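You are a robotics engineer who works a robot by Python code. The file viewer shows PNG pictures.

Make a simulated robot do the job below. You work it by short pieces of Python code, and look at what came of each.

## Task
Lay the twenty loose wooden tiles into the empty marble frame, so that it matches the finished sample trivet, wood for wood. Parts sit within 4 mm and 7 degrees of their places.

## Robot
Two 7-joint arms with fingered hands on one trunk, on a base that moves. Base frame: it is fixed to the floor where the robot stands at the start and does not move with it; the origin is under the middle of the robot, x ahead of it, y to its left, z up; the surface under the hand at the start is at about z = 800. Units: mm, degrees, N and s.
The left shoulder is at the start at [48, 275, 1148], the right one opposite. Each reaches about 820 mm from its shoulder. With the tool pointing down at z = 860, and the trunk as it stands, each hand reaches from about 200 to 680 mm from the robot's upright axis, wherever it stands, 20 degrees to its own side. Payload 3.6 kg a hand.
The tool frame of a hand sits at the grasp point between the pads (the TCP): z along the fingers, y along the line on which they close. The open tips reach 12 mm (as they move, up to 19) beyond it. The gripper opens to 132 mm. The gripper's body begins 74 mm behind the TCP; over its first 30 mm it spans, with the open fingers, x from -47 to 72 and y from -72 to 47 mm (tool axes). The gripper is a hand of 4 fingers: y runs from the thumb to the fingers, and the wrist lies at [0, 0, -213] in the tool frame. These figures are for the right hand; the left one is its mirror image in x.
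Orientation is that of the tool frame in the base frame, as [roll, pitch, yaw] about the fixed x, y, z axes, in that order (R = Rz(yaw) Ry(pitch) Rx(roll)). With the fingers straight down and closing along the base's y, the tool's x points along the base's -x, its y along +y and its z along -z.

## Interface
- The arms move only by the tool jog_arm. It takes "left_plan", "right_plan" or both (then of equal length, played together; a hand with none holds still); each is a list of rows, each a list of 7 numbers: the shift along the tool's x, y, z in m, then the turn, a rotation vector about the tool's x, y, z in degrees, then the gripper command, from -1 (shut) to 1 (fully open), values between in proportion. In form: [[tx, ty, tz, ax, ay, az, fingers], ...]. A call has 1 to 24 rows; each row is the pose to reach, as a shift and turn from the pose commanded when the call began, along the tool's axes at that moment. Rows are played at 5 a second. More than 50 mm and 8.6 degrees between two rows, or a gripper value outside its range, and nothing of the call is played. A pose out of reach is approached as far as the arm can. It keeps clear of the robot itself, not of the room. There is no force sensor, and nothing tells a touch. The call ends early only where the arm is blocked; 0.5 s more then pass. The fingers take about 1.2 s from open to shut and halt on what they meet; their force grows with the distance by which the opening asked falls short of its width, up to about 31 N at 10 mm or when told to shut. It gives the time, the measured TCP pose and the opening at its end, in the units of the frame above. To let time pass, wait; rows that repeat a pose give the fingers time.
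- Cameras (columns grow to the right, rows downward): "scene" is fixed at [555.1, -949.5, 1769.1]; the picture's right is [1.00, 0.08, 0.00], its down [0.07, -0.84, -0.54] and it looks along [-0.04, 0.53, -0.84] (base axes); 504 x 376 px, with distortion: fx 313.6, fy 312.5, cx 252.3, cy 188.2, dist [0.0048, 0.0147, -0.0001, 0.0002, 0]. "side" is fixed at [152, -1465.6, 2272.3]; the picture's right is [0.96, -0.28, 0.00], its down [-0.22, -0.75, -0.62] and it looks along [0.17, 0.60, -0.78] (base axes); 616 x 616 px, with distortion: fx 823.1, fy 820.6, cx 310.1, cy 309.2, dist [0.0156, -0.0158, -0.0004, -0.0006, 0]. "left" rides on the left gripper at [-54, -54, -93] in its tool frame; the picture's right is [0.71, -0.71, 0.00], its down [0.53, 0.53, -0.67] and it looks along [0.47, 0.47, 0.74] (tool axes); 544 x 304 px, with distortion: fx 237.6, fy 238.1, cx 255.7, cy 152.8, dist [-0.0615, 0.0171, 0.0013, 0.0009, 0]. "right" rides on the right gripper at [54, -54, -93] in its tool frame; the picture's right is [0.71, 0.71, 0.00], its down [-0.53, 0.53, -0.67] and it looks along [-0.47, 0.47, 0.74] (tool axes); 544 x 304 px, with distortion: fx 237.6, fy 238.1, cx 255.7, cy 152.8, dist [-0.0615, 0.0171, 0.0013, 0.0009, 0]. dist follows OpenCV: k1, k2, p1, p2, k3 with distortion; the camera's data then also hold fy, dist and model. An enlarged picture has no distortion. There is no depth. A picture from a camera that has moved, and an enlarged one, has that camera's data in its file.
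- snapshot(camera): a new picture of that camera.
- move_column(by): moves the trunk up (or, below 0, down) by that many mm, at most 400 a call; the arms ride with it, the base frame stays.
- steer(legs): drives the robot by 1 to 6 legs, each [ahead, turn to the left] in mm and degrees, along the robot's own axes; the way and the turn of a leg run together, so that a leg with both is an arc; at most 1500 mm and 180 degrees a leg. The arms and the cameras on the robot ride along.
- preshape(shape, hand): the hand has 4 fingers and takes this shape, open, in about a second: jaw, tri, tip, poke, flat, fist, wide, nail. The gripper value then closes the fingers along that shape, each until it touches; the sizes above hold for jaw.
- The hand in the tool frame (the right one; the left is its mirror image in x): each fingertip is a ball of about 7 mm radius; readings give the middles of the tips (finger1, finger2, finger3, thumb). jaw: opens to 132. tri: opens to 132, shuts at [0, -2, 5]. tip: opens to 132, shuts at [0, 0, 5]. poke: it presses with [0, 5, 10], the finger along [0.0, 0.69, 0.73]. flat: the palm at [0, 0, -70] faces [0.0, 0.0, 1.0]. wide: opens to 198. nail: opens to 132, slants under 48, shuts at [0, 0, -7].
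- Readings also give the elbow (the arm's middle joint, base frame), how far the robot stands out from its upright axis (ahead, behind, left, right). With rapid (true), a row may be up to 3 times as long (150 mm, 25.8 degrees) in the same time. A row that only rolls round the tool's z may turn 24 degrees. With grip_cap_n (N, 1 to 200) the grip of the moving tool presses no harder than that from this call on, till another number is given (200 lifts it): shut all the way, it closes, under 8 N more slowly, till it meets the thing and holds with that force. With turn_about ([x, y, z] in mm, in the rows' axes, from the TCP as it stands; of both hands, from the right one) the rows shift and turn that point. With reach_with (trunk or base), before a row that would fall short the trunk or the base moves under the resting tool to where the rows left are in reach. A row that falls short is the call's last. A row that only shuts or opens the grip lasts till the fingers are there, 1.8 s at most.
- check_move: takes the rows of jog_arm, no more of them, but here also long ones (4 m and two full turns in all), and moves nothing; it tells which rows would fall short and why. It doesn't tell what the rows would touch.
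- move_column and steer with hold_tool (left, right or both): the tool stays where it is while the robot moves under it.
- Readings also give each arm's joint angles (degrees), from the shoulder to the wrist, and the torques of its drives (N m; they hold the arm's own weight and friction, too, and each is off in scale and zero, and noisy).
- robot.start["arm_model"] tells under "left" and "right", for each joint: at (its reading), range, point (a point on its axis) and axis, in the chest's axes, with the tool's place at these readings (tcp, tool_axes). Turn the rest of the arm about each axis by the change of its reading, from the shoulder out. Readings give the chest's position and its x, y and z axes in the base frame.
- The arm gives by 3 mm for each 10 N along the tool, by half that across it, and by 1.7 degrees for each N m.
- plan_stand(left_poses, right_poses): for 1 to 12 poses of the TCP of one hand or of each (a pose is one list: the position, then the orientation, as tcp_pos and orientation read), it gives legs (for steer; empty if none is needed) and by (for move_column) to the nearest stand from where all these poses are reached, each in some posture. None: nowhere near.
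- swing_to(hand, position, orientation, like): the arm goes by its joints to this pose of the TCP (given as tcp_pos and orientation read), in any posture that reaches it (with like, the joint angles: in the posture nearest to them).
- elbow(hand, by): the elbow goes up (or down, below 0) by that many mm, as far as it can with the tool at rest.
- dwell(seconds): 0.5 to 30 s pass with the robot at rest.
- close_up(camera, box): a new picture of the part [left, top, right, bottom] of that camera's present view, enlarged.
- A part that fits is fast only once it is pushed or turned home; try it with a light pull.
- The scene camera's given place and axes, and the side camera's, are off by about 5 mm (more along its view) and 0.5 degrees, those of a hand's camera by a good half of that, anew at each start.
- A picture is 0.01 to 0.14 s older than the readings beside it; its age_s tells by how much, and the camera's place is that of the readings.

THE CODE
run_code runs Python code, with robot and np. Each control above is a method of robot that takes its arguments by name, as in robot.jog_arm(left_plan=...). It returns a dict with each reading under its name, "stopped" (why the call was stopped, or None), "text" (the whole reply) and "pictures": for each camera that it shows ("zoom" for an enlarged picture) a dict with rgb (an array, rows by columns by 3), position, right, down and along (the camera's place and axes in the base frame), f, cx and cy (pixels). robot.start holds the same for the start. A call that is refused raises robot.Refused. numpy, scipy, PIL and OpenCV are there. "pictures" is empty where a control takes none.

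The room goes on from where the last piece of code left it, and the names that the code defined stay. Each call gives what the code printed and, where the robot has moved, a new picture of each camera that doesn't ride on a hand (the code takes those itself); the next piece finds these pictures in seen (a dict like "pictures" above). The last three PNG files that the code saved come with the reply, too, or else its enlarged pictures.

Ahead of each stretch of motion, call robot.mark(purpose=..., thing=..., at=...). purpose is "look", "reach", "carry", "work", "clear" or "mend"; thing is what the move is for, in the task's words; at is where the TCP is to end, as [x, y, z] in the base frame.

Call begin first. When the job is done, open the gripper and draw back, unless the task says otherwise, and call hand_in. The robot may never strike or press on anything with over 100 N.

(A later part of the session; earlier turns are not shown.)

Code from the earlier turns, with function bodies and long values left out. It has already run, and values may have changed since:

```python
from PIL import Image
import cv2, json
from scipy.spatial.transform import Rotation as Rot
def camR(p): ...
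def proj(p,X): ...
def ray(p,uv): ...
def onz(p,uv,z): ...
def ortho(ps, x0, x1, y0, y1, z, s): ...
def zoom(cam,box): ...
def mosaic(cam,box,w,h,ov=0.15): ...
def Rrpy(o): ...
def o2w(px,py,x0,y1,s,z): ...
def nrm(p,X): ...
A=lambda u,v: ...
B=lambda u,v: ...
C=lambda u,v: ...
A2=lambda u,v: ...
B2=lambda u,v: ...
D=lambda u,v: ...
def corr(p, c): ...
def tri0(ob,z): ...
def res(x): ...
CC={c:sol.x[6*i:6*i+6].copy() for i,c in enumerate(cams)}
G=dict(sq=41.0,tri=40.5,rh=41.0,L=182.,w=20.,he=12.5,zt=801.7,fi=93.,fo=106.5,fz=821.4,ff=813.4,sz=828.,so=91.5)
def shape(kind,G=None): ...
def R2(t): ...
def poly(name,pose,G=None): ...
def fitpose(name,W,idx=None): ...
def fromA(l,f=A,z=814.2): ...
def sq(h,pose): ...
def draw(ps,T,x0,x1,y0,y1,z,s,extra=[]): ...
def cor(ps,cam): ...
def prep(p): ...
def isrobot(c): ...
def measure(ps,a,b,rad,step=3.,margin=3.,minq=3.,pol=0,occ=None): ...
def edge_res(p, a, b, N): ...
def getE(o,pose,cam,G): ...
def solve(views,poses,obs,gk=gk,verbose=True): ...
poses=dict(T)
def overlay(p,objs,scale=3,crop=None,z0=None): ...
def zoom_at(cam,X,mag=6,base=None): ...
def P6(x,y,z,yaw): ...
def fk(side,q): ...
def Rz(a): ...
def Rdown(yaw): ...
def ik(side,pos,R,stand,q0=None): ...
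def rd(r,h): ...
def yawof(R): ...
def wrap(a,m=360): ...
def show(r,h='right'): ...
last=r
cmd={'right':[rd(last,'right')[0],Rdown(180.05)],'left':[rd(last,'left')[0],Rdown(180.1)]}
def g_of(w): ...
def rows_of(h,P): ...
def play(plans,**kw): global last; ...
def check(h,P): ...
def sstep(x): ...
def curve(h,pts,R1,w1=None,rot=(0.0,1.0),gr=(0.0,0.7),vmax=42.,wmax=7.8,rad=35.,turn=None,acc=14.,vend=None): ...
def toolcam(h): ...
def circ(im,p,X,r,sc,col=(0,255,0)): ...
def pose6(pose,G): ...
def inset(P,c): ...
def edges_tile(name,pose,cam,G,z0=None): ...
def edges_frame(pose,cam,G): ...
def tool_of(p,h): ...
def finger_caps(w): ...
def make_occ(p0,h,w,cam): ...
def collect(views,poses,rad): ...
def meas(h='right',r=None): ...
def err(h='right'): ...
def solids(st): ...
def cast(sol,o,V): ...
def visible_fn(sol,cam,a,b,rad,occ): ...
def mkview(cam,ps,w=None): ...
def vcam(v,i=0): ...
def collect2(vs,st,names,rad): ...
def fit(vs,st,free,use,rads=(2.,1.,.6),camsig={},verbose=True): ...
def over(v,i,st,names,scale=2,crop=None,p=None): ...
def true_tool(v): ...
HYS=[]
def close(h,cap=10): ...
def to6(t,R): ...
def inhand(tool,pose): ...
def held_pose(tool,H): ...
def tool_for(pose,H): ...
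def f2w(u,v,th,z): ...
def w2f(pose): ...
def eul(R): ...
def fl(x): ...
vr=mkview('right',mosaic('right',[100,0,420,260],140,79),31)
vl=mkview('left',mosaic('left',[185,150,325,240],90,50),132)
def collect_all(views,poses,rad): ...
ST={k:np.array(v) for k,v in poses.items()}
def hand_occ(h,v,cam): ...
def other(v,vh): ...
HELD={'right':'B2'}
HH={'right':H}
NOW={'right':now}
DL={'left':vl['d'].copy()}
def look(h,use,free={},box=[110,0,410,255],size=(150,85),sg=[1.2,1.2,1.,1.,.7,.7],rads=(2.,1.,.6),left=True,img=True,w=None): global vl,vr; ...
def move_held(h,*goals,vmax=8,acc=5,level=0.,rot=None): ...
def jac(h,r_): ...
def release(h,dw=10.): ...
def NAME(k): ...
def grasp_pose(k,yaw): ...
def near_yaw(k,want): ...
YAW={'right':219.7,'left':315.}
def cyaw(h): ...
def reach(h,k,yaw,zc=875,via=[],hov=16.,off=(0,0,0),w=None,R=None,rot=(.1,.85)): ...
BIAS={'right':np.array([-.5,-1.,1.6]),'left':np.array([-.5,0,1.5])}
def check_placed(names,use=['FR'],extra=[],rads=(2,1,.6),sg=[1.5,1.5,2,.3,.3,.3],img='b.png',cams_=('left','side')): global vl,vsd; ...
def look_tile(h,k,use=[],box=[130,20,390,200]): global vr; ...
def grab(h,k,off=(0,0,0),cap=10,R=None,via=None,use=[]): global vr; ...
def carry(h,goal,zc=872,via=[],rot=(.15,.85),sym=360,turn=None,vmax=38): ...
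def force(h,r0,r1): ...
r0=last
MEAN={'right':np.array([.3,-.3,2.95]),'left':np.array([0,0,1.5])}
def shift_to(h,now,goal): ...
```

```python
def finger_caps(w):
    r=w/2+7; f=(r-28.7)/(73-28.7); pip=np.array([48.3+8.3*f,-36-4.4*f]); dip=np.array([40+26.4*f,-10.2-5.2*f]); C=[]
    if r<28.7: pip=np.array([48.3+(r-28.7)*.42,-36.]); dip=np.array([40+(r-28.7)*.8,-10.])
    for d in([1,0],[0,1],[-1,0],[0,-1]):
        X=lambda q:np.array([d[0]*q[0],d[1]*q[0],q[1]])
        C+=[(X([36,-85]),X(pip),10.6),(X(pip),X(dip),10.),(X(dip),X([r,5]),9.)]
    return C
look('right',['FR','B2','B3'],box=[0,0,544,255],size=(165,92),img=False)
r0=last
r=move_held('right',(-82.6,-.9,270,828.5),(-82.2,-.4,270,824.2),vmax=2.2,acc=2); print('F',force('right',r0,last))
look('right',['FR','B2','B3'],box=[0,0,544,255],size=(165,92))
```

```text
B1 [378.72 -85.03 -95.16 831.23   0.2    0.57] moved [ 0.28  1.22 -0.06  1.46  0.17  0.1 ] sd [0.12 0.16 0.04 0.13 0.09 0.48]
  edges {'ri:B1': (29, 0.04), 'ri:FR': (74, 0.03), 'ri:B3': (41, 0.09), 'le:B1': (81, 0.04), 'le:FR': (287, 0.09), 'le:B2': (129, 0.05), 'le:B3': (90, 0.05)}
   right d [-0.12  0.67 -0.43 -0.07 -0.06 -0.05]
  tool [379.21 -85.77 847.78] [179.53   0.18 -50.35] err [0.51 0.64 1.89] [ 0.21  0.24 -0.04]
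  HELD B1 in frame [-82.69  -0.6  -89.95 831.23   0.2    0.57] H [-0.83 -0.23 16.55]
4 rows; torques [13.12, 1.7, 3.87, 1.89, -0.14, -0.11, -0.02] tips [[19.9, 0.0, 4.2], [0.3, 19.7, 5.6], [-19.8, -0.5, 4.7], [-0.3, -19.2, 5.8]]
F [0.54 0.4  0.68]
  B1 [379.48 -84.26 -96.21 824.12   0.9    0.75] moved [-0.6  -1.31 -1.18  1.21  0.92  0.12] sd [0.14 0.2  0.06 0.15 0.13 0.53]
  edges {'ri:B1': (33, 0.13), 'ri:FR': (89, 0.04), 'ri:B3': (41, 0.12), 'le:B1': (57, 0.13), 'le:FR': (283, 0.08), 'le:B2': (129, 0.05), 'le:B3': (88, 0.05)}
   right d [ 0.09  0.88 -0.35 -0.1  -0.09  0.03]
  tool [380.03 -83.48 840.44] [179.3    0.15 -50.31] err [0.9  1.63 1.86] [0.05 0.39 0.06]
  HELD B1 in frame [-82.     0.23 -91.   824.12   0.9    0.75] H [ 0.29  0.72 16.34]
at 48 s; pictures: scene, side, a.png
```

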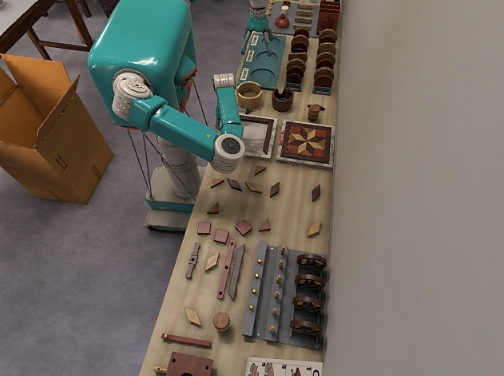

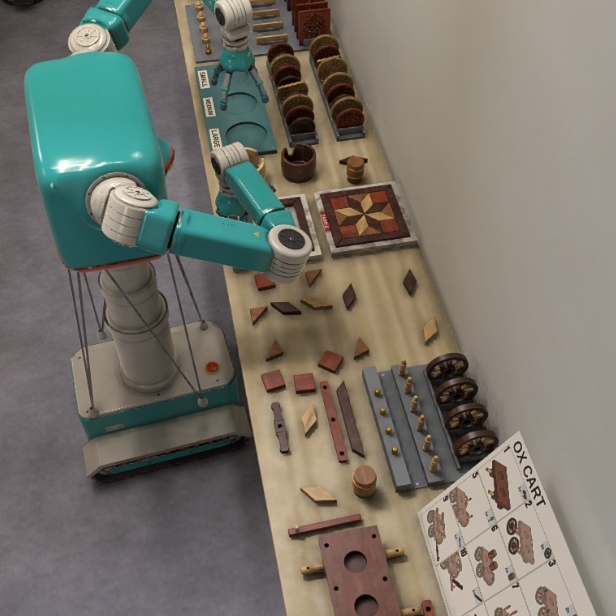

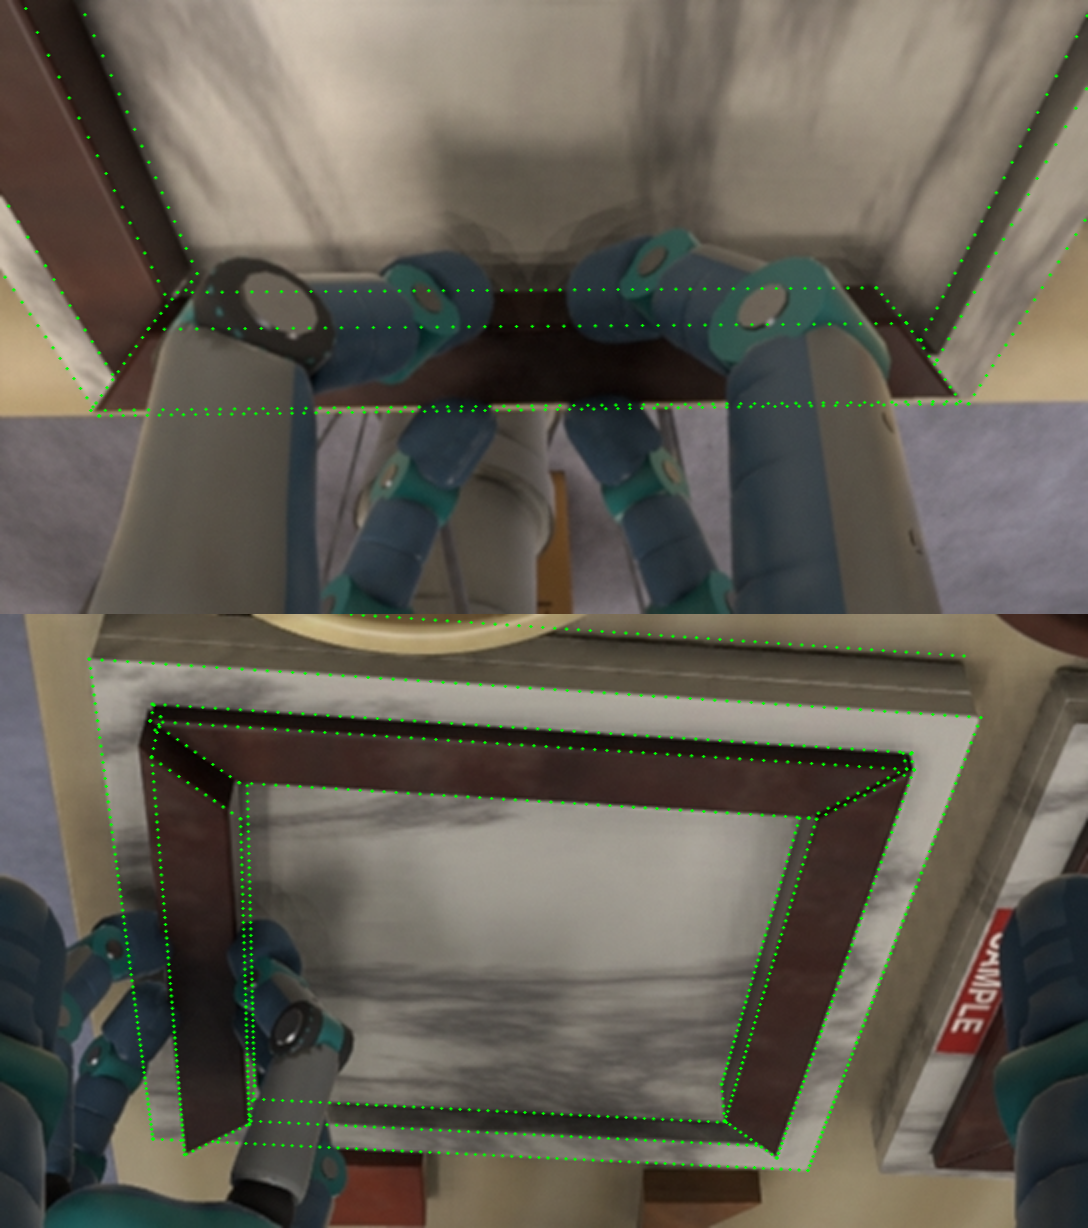

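```python
D0={'right':np.array([0.,.6,-.3,-.05,-.05,0]),'left':np.zeros(6)}
def look(h,use,free={},box=[0,0,544,255],size=(165,92),sg=[.5,.5,.5,.5,.5,.5],rads=(1.2,.6),left=True,img=True,w=None,reuse=False,zb=[90,0,430,230]):
    global vr,vl
    k=HELD.get(h); fr=dict(free)
    if not reuse: vr=mkview(h,mosaic(h,box,*size),w or last[h+'_gripper_width']+1)
    vr['d']=D0[h].copy(); vs=[vr]
    for rad in (2.5,1.2,.7):
        if k: ST[k]=held_pose(true_tool(vr),HH[h])
        fit([vr],ST,{},list(use)+list(free),rads=(rad,),verbose=False)
    if k: ST[k]=held_pose(true_tool(vr),HH[h]); fr[k]=sg
    if left and h=='right':
        if not reuse: vl=mkview('left',mosaic('left',[188,152,322,240],90,50),132)
        vl['d']=DL['left'].copy(); other(vl,vr); fit([vl],ST,{},['FR'],rads=(2,.8),verbose=False); vs.append(vl)
    fit(vs,ST,fr,use,rads=rads)
    NOW[h]=true_tool(vr); print('  tool',NOW[h][0],eul(NOW[h][1]),'err',NOW[h][0]-cmd[h][0],Rot.from_matrix(NOW[h][1]@cmd[h][1].T).as_rotvec(degrees=True))
    if reuse: HYS.pop()
    HYS.append((h,cmd[h][0].copy(),cmd[h][1].copy(),NOW[h][0].copy(),NOW[h][1].copy(),last[h+'_joint angles'],last[h+'_joint torques']))
    if k: HH[h]=inhand(NOW[h],ST[k]); print('  HELD',k,'in frame',w2f(ST[k]),'H',HH[h][0])
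    for o in free: print('  ',o,w2f(ST[o]))
    if img:
        nm=list(fr)+list(use); ims=[over(vr,0,ST,nm,p=zoom(h,zb))]
        if len(vs)>1: ims.append(over(vl,0,ST,nm,p=zoom('left',[185,152,325,240])))
        Image.fromarray(np.vstack(ims)).save('a.png')
pt=HYS[-2]; HH['right']=inhand((pt[3],pt[4]),np.array([378.72,-85.03,-95.16,831.23,.2,.57]))
look('right',['FR','B2','B3'],reuse=True)
```

```text
B1 [378.4  -83.13 -94.97 823.62   0.06   0.38] moved [-1.01 -0.31  0.12 -0.24  0.01 -0.32] sd [0.13 0.3  0.05 0.25 0.12 0.41]
  edges {'ri:B1': (24, 0.1), 'ri:FR': (74, 0.04), 'ri:B3': (39, 0.1), 'le:B1': (74, 0.05), 'le:FR': (285, 0.08), 'le:B2': (129, 0.05), 'le:B3': (90, 0.04)}
   right d [ 0.14  1.41  0.14 -0.09 -0.07 -0.03]
  tool [379.32 -83.5  840.43] [179.33   0.16 -50.25] err [0.19 1.61 1.85] [0.08 0.39 0.12]
  HELD B1 in frame [-83.17   1.26 -89.76 823.62   0.06   0.38] H [-0.82  0.27 16.82]
at 48 s; pictures: a.png
```

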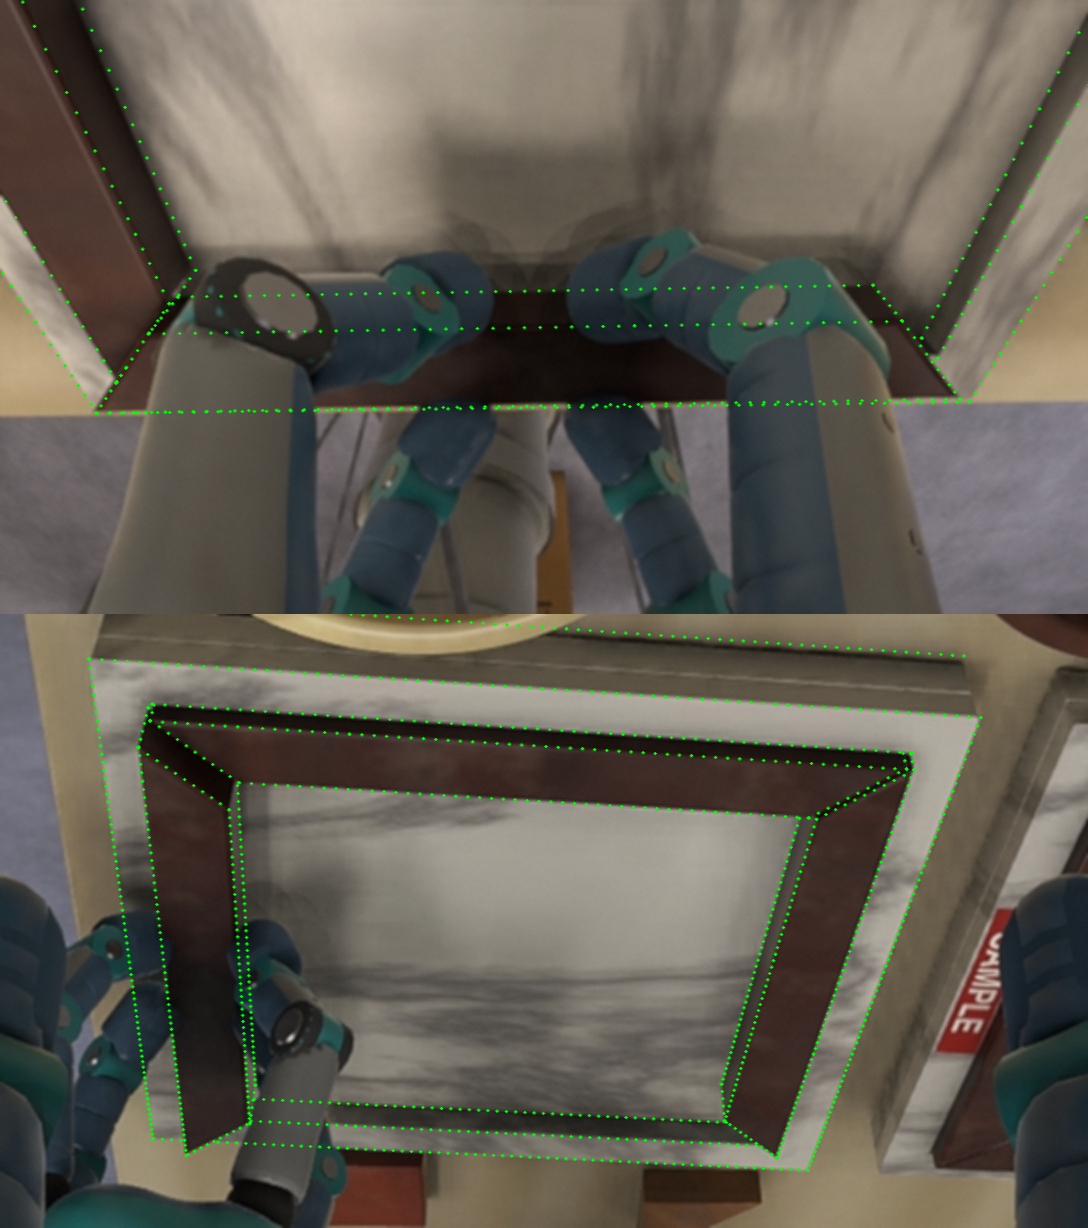

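```python
def shift_to(h,now,goal):
    loc=[x[3]-x[1] for x in HYS if x[0]==h and np.linalg.norm(x[1][:2]-cmd[h][0][:2])<8][-3:]
    cur=now[0]-cmd[h][0]
    e=np.mean(loc+[cur]*(len(loc)==0),axis=0)*.75+.25*MEAN[h]; e[2]=.6*cur[2]+.4*e[2]
    return goal[0]-e,goal[1]@now[1].T@cmd[h][1]
MEAN['right']=np.array([.5,.3,2.2])
r=move_held('right',(-81.9,-.1,270,823.4),(-81.9,-.1,270,820.8),vmax=1.4,acc=2); print('F',force('right',r0,last))
look('right',['FR','B2','B3'])
```

```text
3 rows; torques [13.15, 1.72, 3.65, 2.26, 0.06, -0.01, -0.02] tips [[19.9, 0.0, 4.2], [0.3, 19.7, 5.6], [-19.8, -0.5, 4.7], [-0.3, -19.2, 5.8]]
F [-0.3  -0.31  1.46]
  B1 [378.89 -85.28 -95.43 820.37  -0.32   0.39] moved [ 0.02 -0.02  0.16 -0.05 -0.42  0.  ] sd [0.13 0.25 0.05 0.19 0.12 0.42]
  edges {'ri:B1': (26, 0.1), 'ri:FR': (86, 0.03), 'ri:B3': (42, 0.09), 'le:B1': (71, 0.06), 'le:FR': (285, 0.08), 'le:B2': (129, 0.05), 'le:B3': (90, 0.04)}
   right d [ 0.14  0.82 -0.52 -0.08 -0.04 -0.05]
  tool [379.75 -85.69 837.25] [179.36   0.21 -50.85] err [-0.19  0.09  1.53] [ 0.14  0.39 -0.24]
  HELD B1 in frame [-82.49  -0.84 -90.22 820.37  -0.32   0.39] H [-0.8   0.22 16.88]
at 49 s; pictures: scene, side, a.png
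```

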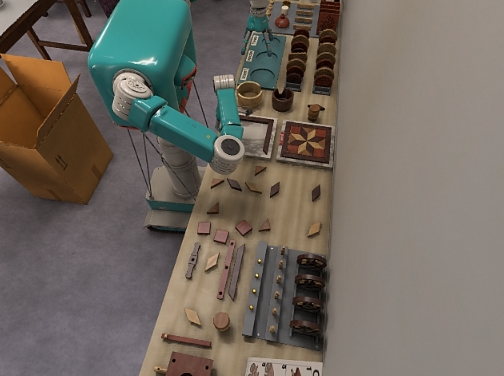

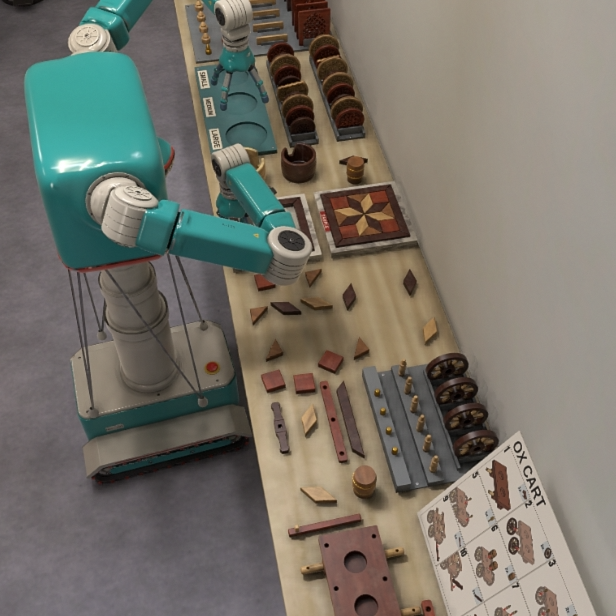

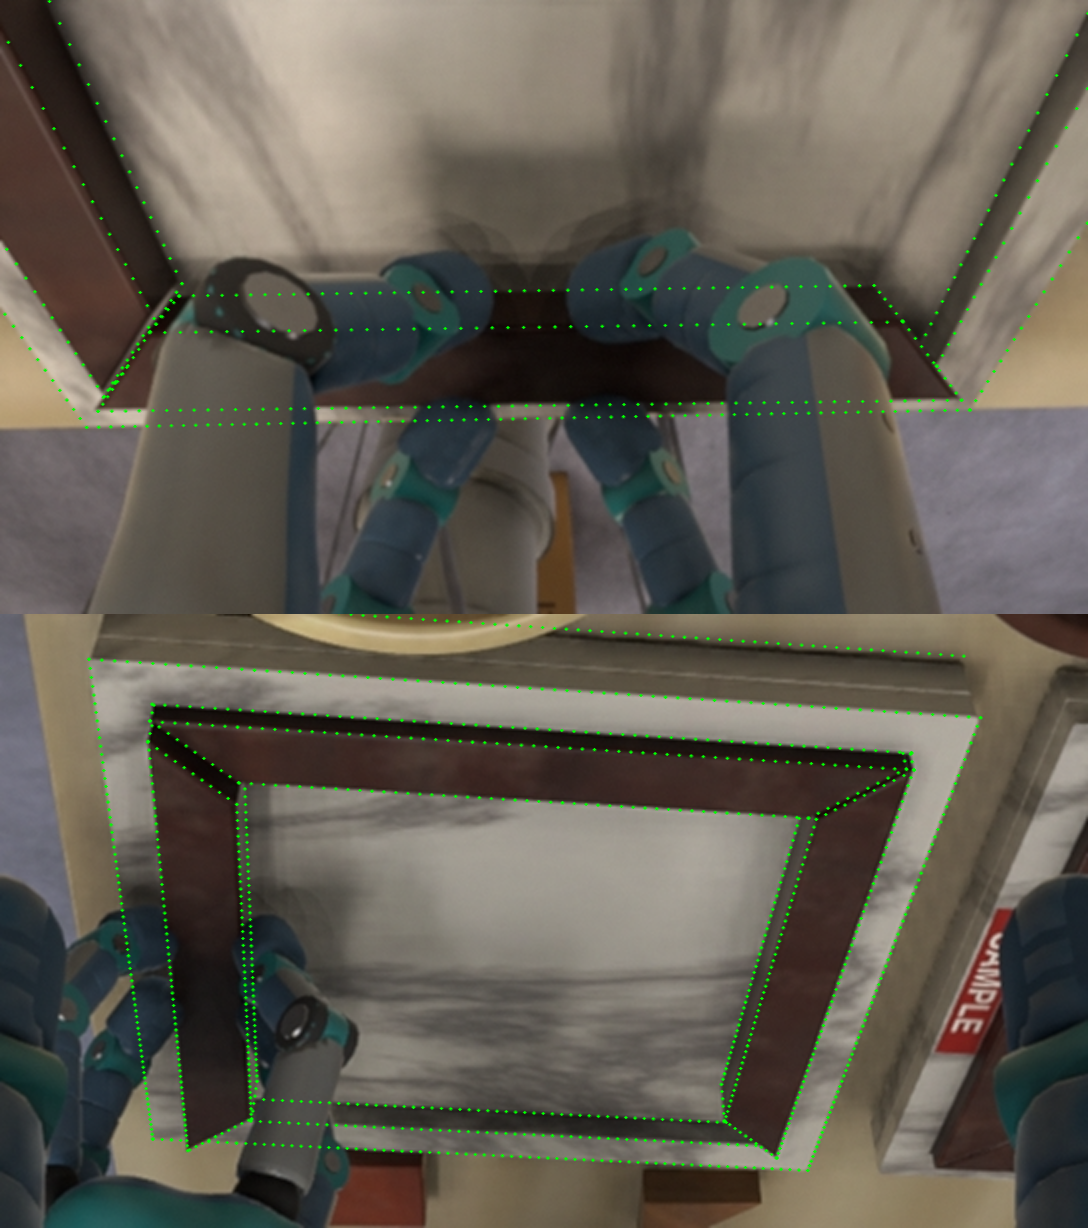

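```python
r=move_held('right',(-82.9,.5,270,818.3),vmax=1.2,acc=2); print('F',force('right',r0,last))
look('right',['FR','B2','B3'])
def errtab(n0=0):
    prev=None
    for h_,cp,cR,tp,tR,q,tau in HYS[n0:]:
        J=jac(h_,{h_+'_joint angles':q,'chest axes':last['chest axes']}); Ji=np.linalg.pinv(J)
        e=np.r_[tp-cp,Rot.from_matrix(tR@cR.T).as_rotvec(degrees=True)]
        if prev:
            d=np.r_[cp-prev[0],Rot.from_matrix(cR@prev[1].T).as_rotvec(degrees=True)]
            if np.linalg.norm(d[:3])<20: print('dcmd',d[:3],'de',(e-prev[2])[:3],'| dq',(Ji@d)[[0,1,2,3,4,5,6]],'deq',(Ji@(e-prev[2]))[[0,1,2,3,4,5,6]])
            else: print('--- e',e[:3])
        prev=(cp,cR,e)
errtab()
```

```text
3 rows; torques [12.61, 1.44, 3.82, 1.96, -0.14, -0.13, 0.0] tips [[19.9, 0.0, 4.2], [0.3, 19.7, 5.6], [-19.8, -0.5, 4.7], [0.4, -18.9, 3.8]]
F [ 0.39  0.54 -0.18]
  B1 [379.15 -83.72 -95.36 819.09   0.     0.42] moved [0.31 0.34 0.   0.28 0.33 0.05] sd [0.11 0.18 0.05 0.13 0.12 0.43]
  edges {'ri:B1': (28, 0.07), 'ri:FR': (85, 0.04), 'ri:B3': (42, 0.08), 'le:B1': (70, 0.04), 'le:FR': (286, 0.08), 'le:B2': (129, 0.05), 'le:B3': (90, 0.06)}
   right d [-0.53  0.46  0.27 -0.08 -0.12 -0.04]
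  tool [379.67 -84.51 835.68] [179.38   0.2  -50.75] err [0.46 0.47 2.17] [ 0.14  0.37 -0.37]
  HELD B1 in frame [-82.37   0.74 -90.15 819.09   0.     0.42] H [-0.89 -0.28 16.59]
dcmd [ 1.    0.1  -5.08] de [-0.97  1.69 -0.13] | dq [-0.32 -0.22 -0.34 -0.55 -0.45 -0.53 -0.39] deq [ 0.02 -0.2  -0.07  0.11 -0.11  0.01  0.29]
dcmd [ 1.76 -0.64 -0.75] de [-0.54  0.81  0.13] | dq [ 0.01 -0.01 -0.02 -0.42 -0.03 -0.15 -0.38] deq [ 0.01 -0.08  0.02 -0.    0.09  0.01 -0.06]
--- e [0.69 0.98 2.29]
dcmd [-1.86 -1.63 -7.65] de [-0.09 -1.44  1.18] | dq [-0.77  0.11 -0.68  0.25 -0.81 -0.6   0.01] deq [ 0.01  0.31  0.08  0.45 -0.    0.07  0.06]
dcmd [0.14 1.69 0.33] de [ 0.2   0.88 -1.27] | dq [ 0.1  -0.29  0.04 -0.29 -0.    0.04  0.34] deq [ 0.03 -0.27 -0.14 -0.46  0.05 -0.03 -0.41]
dcmd [ 0.18  1.14 -6.17] de [ 0.07 -0.99  0.23] | dq [-0.43 -0.35 -0.54 -0.58 -0.63 -0.56 -0.25] deq [-0.06  0.19  0.07  0.13  0.09  0.   -0.04]
--- e [0.86 0.67 1.88]
dcmd [0. 0. 0.] de [-0.35 -0.03  0.01] | dq [0. 0. 0. 0. 0. 0. 0.] deq [-0.02  0.01 -0.    0.07 -0.   -0.01  0.02]
dcmd [ 0.43  1.3  -7.31] de [-0.32  0.97 -0.03] | dq [-0.59 -0.34 -0.84 -0.68 -1.17 -0.54 -0.34] deq [ 0.1  -0.27 -0.04 -0.24  0.18  0.09 -0.08]
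dcmd [ 0.81 -0.67 -2.86] de [-0.38 -1.52 -0.32] | dq [-0.3   0.11 -0.26 -0.22 -0.44 -0.25 -0.12] deq [-0.19  0.3   0.03  0.28 -0.09 -0.05  0.28]
dcmd [-0.73  0.8  -2.21] de [0.65 0.38 0.64] | dq [-0.15 -0.21 -0.31 -0.12 -0.37 -0.14 -0.14] deq [ 0.08 -0.04  0.1  -0.1   0.1   0.04  0.07]
at 50 s; pictures: scene, side, a.png
```

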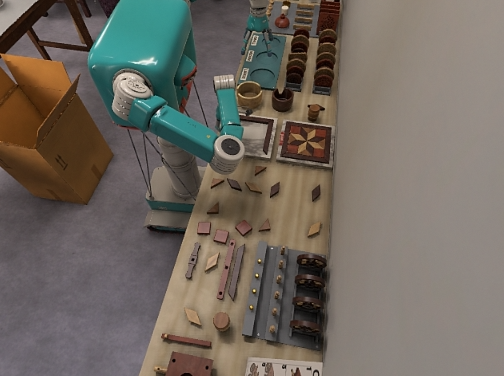

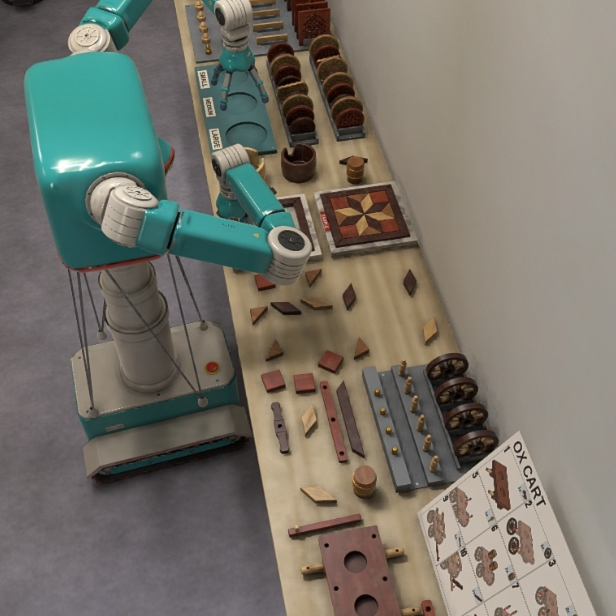

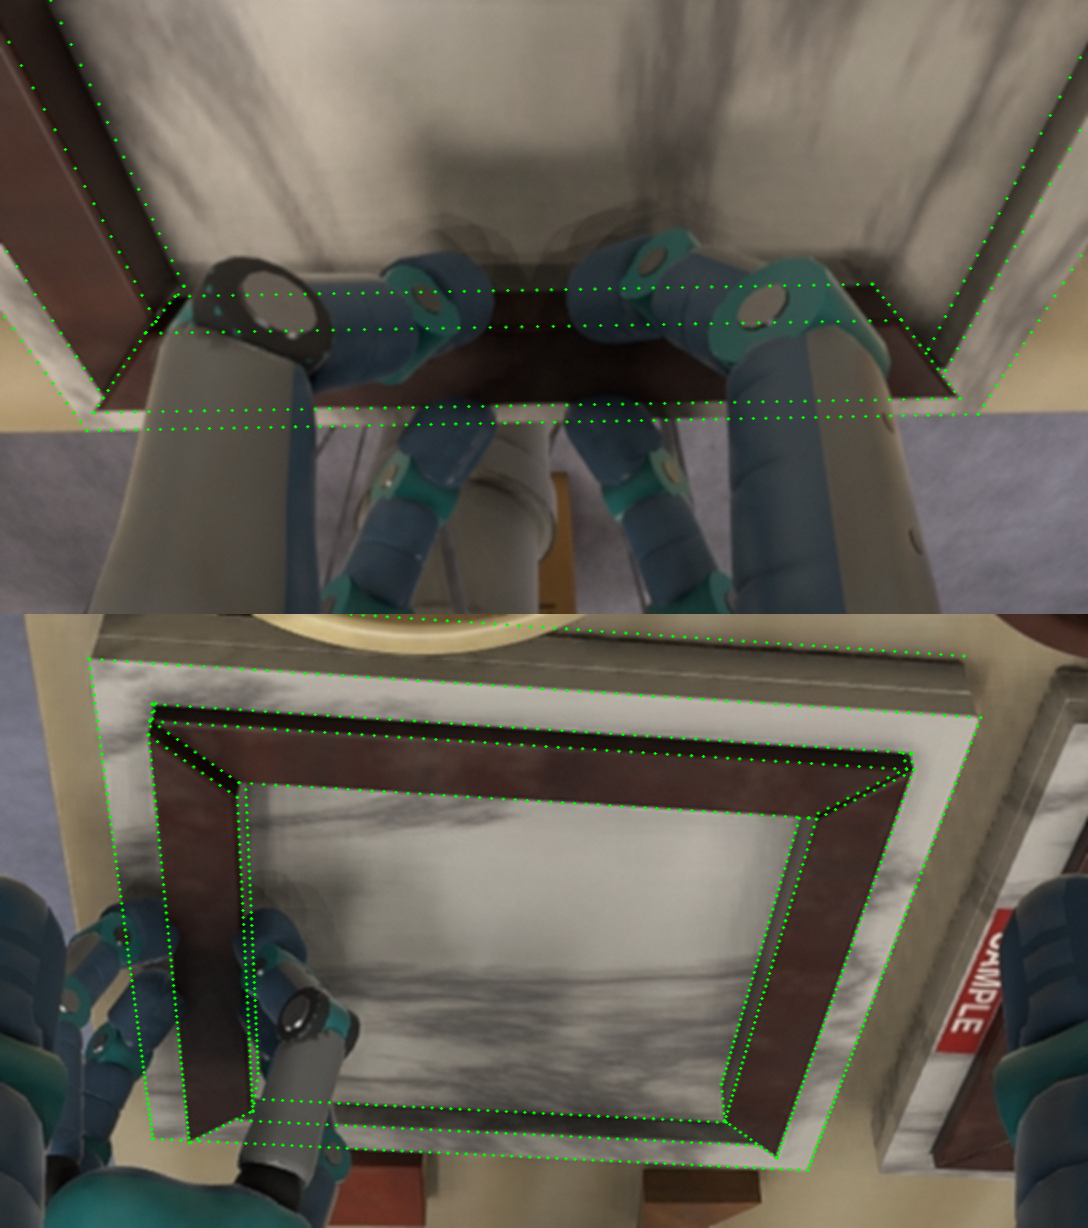

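```python
BIAS['right']=np.array([.4,-.6,2.2])
release('right')
offB4=np.r_[R2(-5.1)@[4.1,0],0]
reach('right','B4',near_yaw('B4',400),off=offB4,zc=880)
look_tile('right','B4',['S4','S3','L3'],box=[100,0,420,240])
check_placed(['B1','B2','B3'],cams_=('left','side'),sg=[1,1,.6,.2,.2,.2])
```

```text
21 rows
t 56.0 stop None right tcp [482.9, -649.1, 834.8] [-180.0, -0.1, 39.8] w 44.2 q [41.2, 92.6, -60.4, 75.8, -78.0, 69.0, -137.6]
   tips [[27.5, 0.0, 4.7], [-0.2, 28.8, 5.4], [-27.7, 0.2, 4.9], [-0.5, -28.5, 5.4]] base [95.4, -6.1, 0.1] chest [105.2, -0.1, 1122.2]
  B4 [ 480.81 -649.03   85.6 ] moved [0.87 0.17 0.64] sd [0.22 0.41 0.1 ]
  edges {'ri:B4': (67, 0.2), 'ri:L3': (28, 0.05)}
   right d [-1.45  1.37 -0.81 -0.1  -0.11 -0.05]
  tool [ 482.02 -647.38  835.05] [-179.82    0.21   39.74] err [-1.6   1.58  2.25]
  B1 [380.02 -83.59 -94.63 814.64  -0.16   0.07] moved [ 0.87  0.13  0.73  0.13 -0.16  0.07] sd [0.06 0.21 0.04 0.11 0.1  0.19]
  B2 [543.61 -98.52  84.8  814.6   -0.1   -0.39] moved [ 0.01  0.28 -0.01  0.09 -0.07 -0.08] sd [0.06 0.18 0.04 0.1  0.1  0.19]
  B3 [468.05  -9.53 174.76 814.71   0.07  -0.01] moved [ 0.28  0.24  0.01  0.18 -0.04 -0.01] sd [0.12 0.06 0.05 0.05 0.17 0.05]
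  edges {'le:B1': (84, 0.05), 'le:B2': (122, 0.05), 'le:B3': (91, 0.06), 'le:FR': (334, 0.07), 'si:B1': (54, 0.06), 'si:B2': (99, 0.03), 'si:B3': (120, 0.06), 'si:FR': (229, 0.04)}
  PLACED B1 [-81.52   0.95 -89.42 814.64  -0.16   0.07]
  PLACED B2 [ 82.75   0.94  90.01 814.6   -0.1   -0.39]
  PLACED B3 [ -0.58  82.7  179.97 814.71   0.07  -0.01]
at 56 s; pictures: scene, side, a.png, b.png
```

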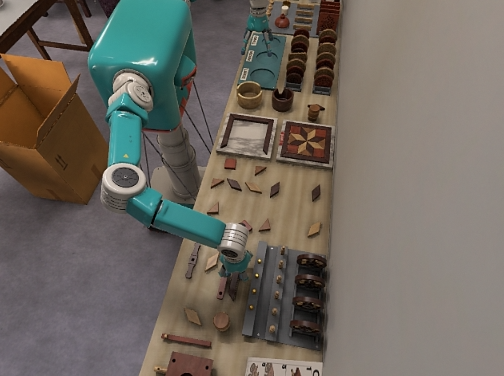

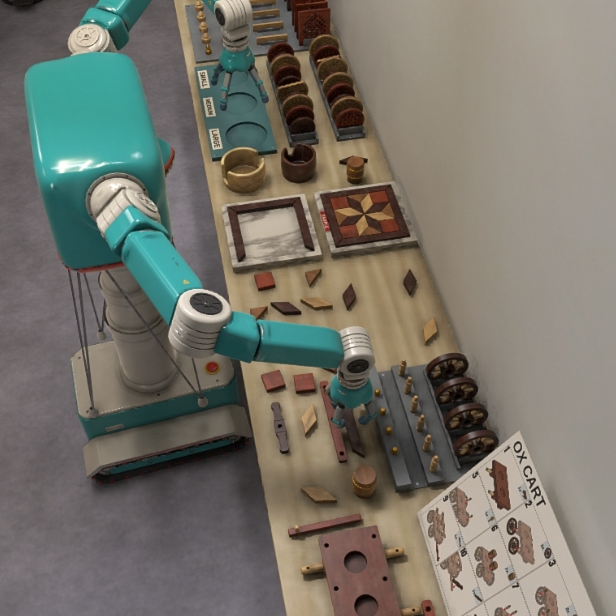

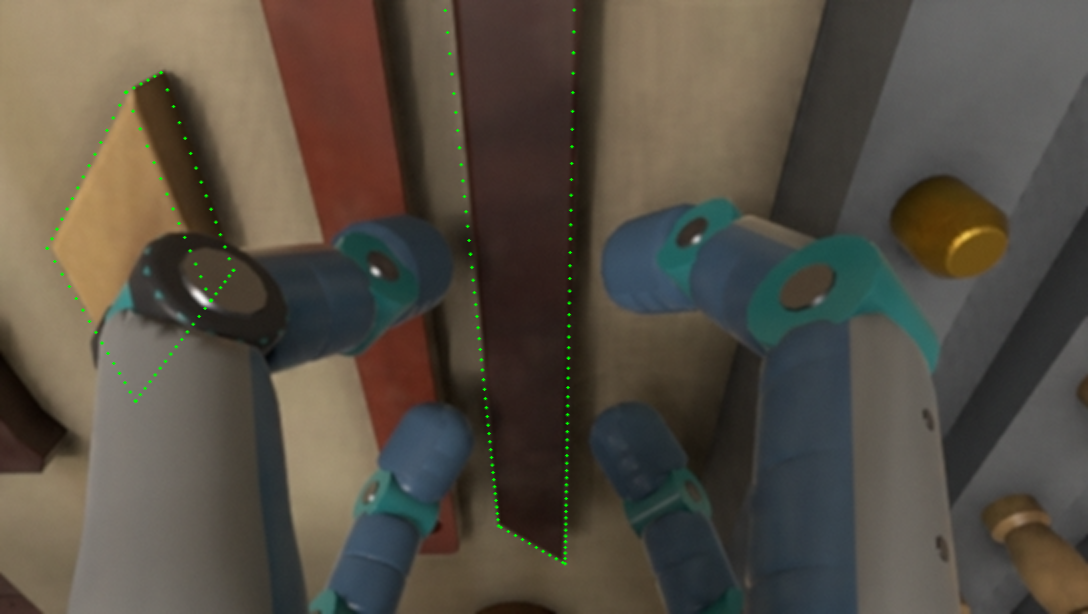

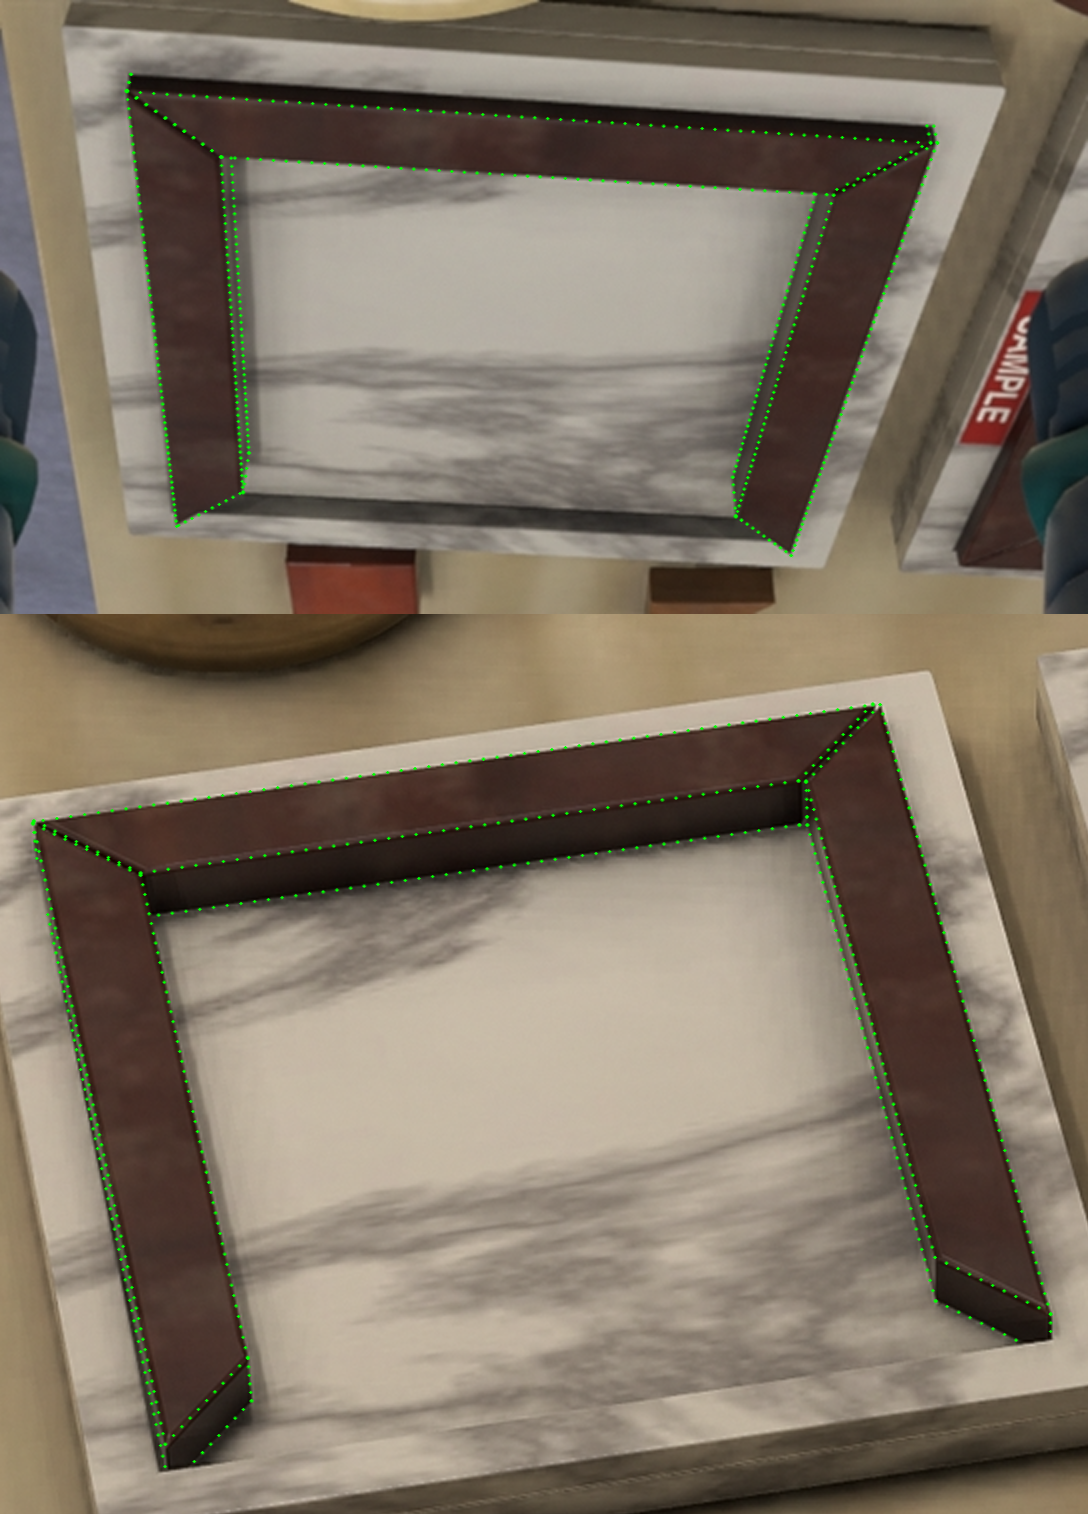

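```python
z=zoom('right',[90,0,430,230]); pz=corr(z,CC['right']+vr['d']); t_,R_=NOW['right']
def rel(uv,zz):
    X=onz(pz,(np.array(uv)+.5)/2-.5,zz); return (X-t_)[:,:2]@R2(-5.04)
print('strip left',rel([(455,10),(466,150),(484,380),(498,524)],814.9))
print('strip right',rel([(575,10),(571,250),(566,560)],814.9))
for zz in(810,812,814): print('bar right',zz,rel([(373,5),(404,195),(440,390),(458,545)],zz))
print('bar left',rel([(263,5),(320,220)],812))
z2=zoom('right',[170,0,280,62]); Image.fromarray(cv2.resize(z2['rgb'],None,fx=2,fy=2,interpolation=cv2.INTER_CUBIC)).save('a.png')
z2=zoom_at('side',[460,-730,810],9); Image.fromarray(cv2.resize(z2['rgb'],None,fx=1.6,fy=1.6,interpolation=cv2.INTER_CUBIC)).save('b.png')
```

```text
strip left [[-10.21  57.71]
 [-10.37  36.39]
 [-10.77 -16.98]
 [-10.36 -72.66]]
strip right [[  8.59  57.46]
 [  9.09  16.57]
 [ 10.45 -91.51]]
bar right 810 [[-24.07  57.83]
 [-23.95  26.25]
 [-22.71 -24.1 ]
 [-24.54 -89.99]]
bar right 812 [[-23.61  58.11]
 [-23.5   27.08]
 [-22.28 -22.42]
 [-24.08 -87.2 ]]
bar right 814 [[-23.16  58.4 ]
 [-23.05  27.9 ]
 [-21.85 -20.74]
 [-23.62 -84.4 ]]
bar left [[-41.24  58.35]
 [-41.11  22.19]]
at 56 s; pictures: a.png, b.png
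```

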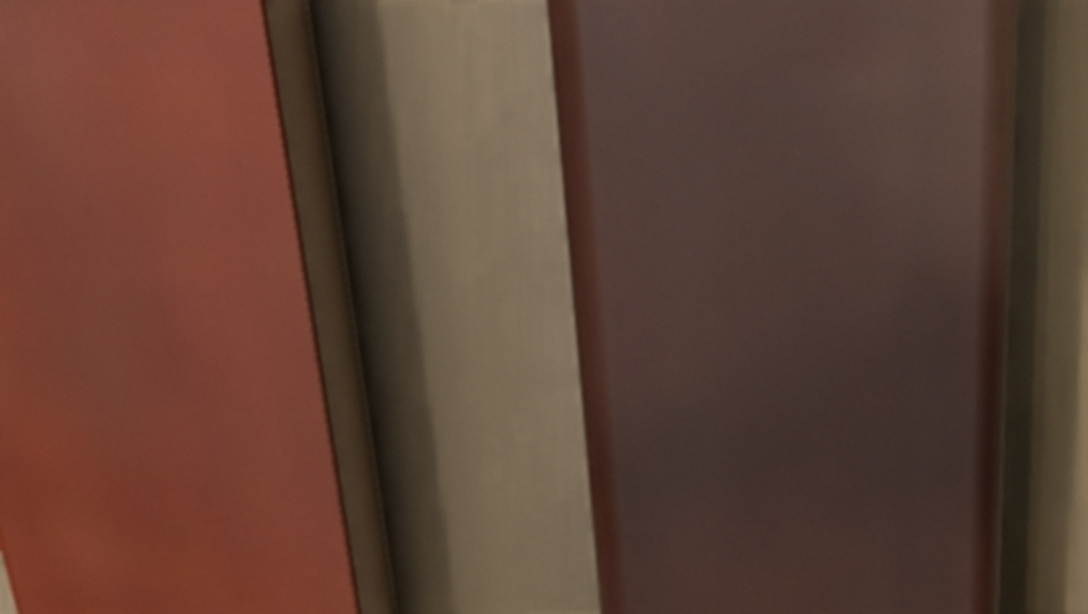

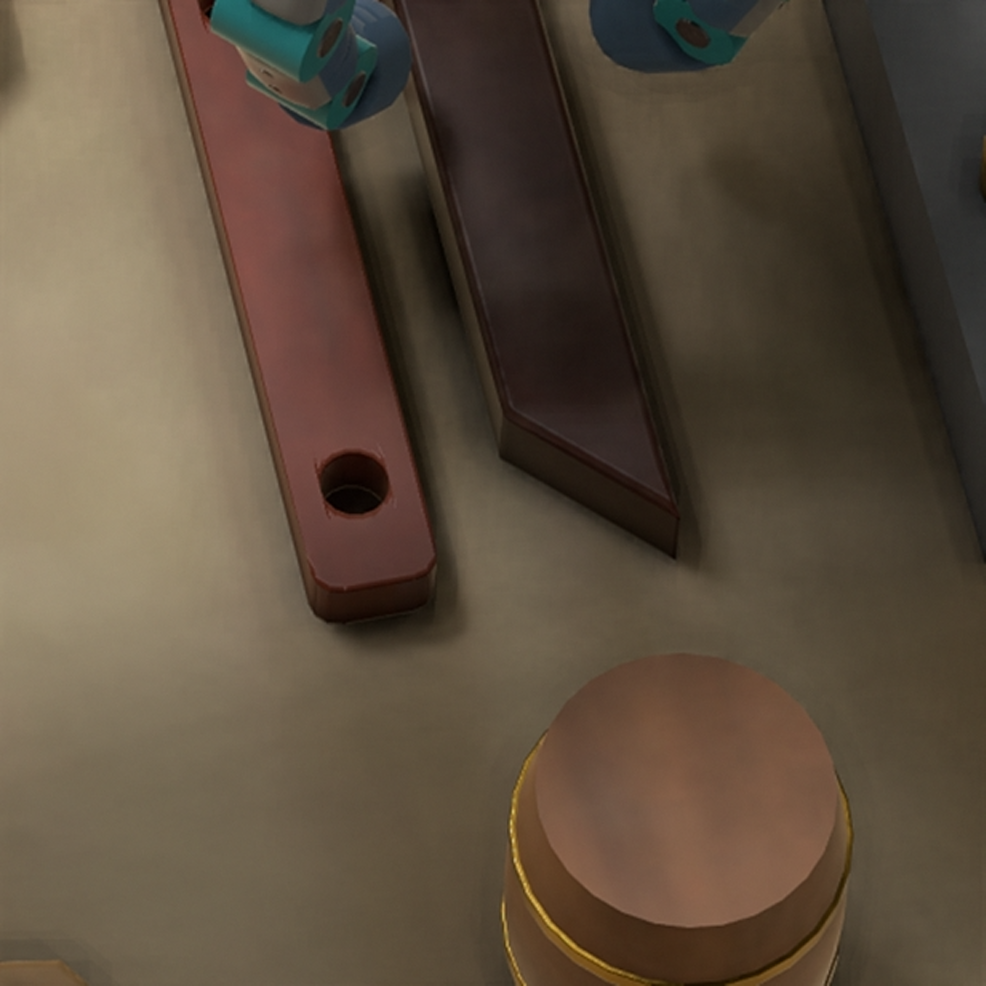

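```python
ST['B4']=np.r_[NOW['right'][0][:2]+R2(-5.04)@[-.5,-1.2],85.3]
ux=np.r_[R2(-5.04)@[1,0],0]
MEAN['right']=np.array([-1.,1.,2.2])
def grab(h,k,off=(0,0,0),cap=10,R=None,via=None,use=[],centre=True):
    global vr
    g,R_=grasp_pose(k,near_yaw(k,YAW[h])); R=R_ if R is None else R
    Rg=Rz(wrap(yawof(R)-yawof(NOW[h][1])))@NOW[h][1]
    e=NOW[h][0]-cmd[h][0]; e[:2]=.6*e[:2]+.4*MEAN[h][:2]
    p=g+off-e; Rc=Rg@NOW[h][1].T@cmd[h][1]
    pts=[p] if via is None else [p+v for v in via]+[p]
    P=curve(h,pts,Rc,vmax=9 if via is None else 5,acc=6,vend=3 if via is None else 1.5,rad=2); r=play({h:P})
    t=meas(h)[0]; dz=t[2]-(g+off)[2]; print(len(P),'rows; at grasp',t-g-off)
    if abs(dz+0.6)>2.0: raise RuntimeError('height off')
    close(h,cap)
    vr=mkview(h,mosaic(h,[130,0,390,240] if k[0]=='B' else [170,40,345,190],145,82),last[h+'_gripper_width']+1); vr['d']=D0[h].copy()
    tt=true_tool(vr)[0]; c=ST[k][:2]+(tt[:2]-g[:2]) if k[0]!='B' else ST[k][:2]+R2(ST[k][2])@[0,(R2(-ST[k][2])@(tt[:2]-g[:2]))[1]]
    ST[k]=np.r_[c,ST[k][2],G['zt'],0,0]
    fit([vr],ST,{k:[1,1,2,.1,.2,.2]},use,rads=(2,1,.6)); NOW[h]=true_tool(vr); HELD[h]=k; HH[h]=inhand(NOW[h],ST[k]); print('  H',HH[h][0],'tool',NOW[h][0])
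    Image.fromarray(over(vr,0,ST,[k],p=zoom(h,[130,30,390,190]))).save('b.png')
grab('right','B4',off=5.3*ux,via=[-2*ux+[0,0,12],-2*ux+[0,0,3.5]],use=['L3'])
MEAN['right']=np.array([.5,.2,2.2]); BIAS['right']=np.array([.4,.3,2.0])
carry('right',(0.5,-84.3,0,831.0),rot=(.35,.9),zc=876)
look('right',['FR','B1','B2','B3'],sg=[1,1,.7,1,.5,.5],rads=(2,1,.6))
```

```text
5 rows; at grasp [ 0.84 -0.68 -1.21]
t 57.9 stop None right tcp [486.7, -650.2, 818.4] [-179.9, 0.1, 40.3] w 29.1 q [40.8, 90.2, -60.8, 73.1, -78.8, 68.2, -138.9]
   tips [[23.5, 0.2, 5.1], [0.4, 21.5, 5.6], [-21.9, 0.3, 5.6], [0.2, -22.4, 5.8]] base [95.4, -6.1, 0.1] chest [105.2, -0.1, 1122.2]
  B4 [ 488.94 -648.53   85.01  801.94    0.07   -0.01] moved [ 0.53  0.58 -0.29 -0.06  0.07 -0.01] sd [0.44 0.68 0.1  0.1  0.18 0.2 ]
  edges {'ri:B4': (56, 0.14)}
   right d [-0.1   0.87 -0.78 -0.07 -0.01 -0.  ]
  H [ 0.78 -0.06 17.17] tool [ 488.4  -649.07  819.11]
24 rows, yaw 310.0105601787971
t 63.2 stop None right tcp [452.4, -176.0, 848.0] [179.7, 0.1, -50.0] w 29.0 q [63.8, 51.4, -66.5, 123.8, -103.9, 91.0, 43.2]
   tips [[20.1, -0.1, 4.5], [-0.2, 19.6, 4.9], [-19.4, -0.1, 5.0], [0.1, -20.4, 4.7]] base [95.4, -6.1, 0.1] chest [106.1, -0.6, 1124.3]
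  B4 [ 453.16 -175.74   -5.31  831.78    0.03    0.4 ] moved [-0.78 -0.1  -0.06  0.28  0.2   0.18] sd [0.09 0.1  0.07 0.08 0.31 0.07]
  edges {'ri:B4': (54, 0.04), 'ri:FR': (45, 0.05), 'ri:B1': (35, 0.06), 'ri:B3': (56, 0.08), 'le:B4': (110, 0.11), 'le:FR': (252, 0.06), 'le:B1': (84, 0.05), 'le:B2': (122, 0.05), 'le:B3': (91, 0.06)}
   right d [ 0.09  0.46  0.12 -0.06  0.02  0.08]
  tool [ 453.48 -175.07  848.64] [179.69   0.13 -50.03] err [0.45 0.63 2.47] [-0.16  0.22 -0.04]
  HELD B4 in frame [ -0.31 -84.18  -0.09 831.78   0.03   0.4 ] H [ 0.35  0.59 16.86]
at 63 s; pictures: scene, side, b.png, a.png
```

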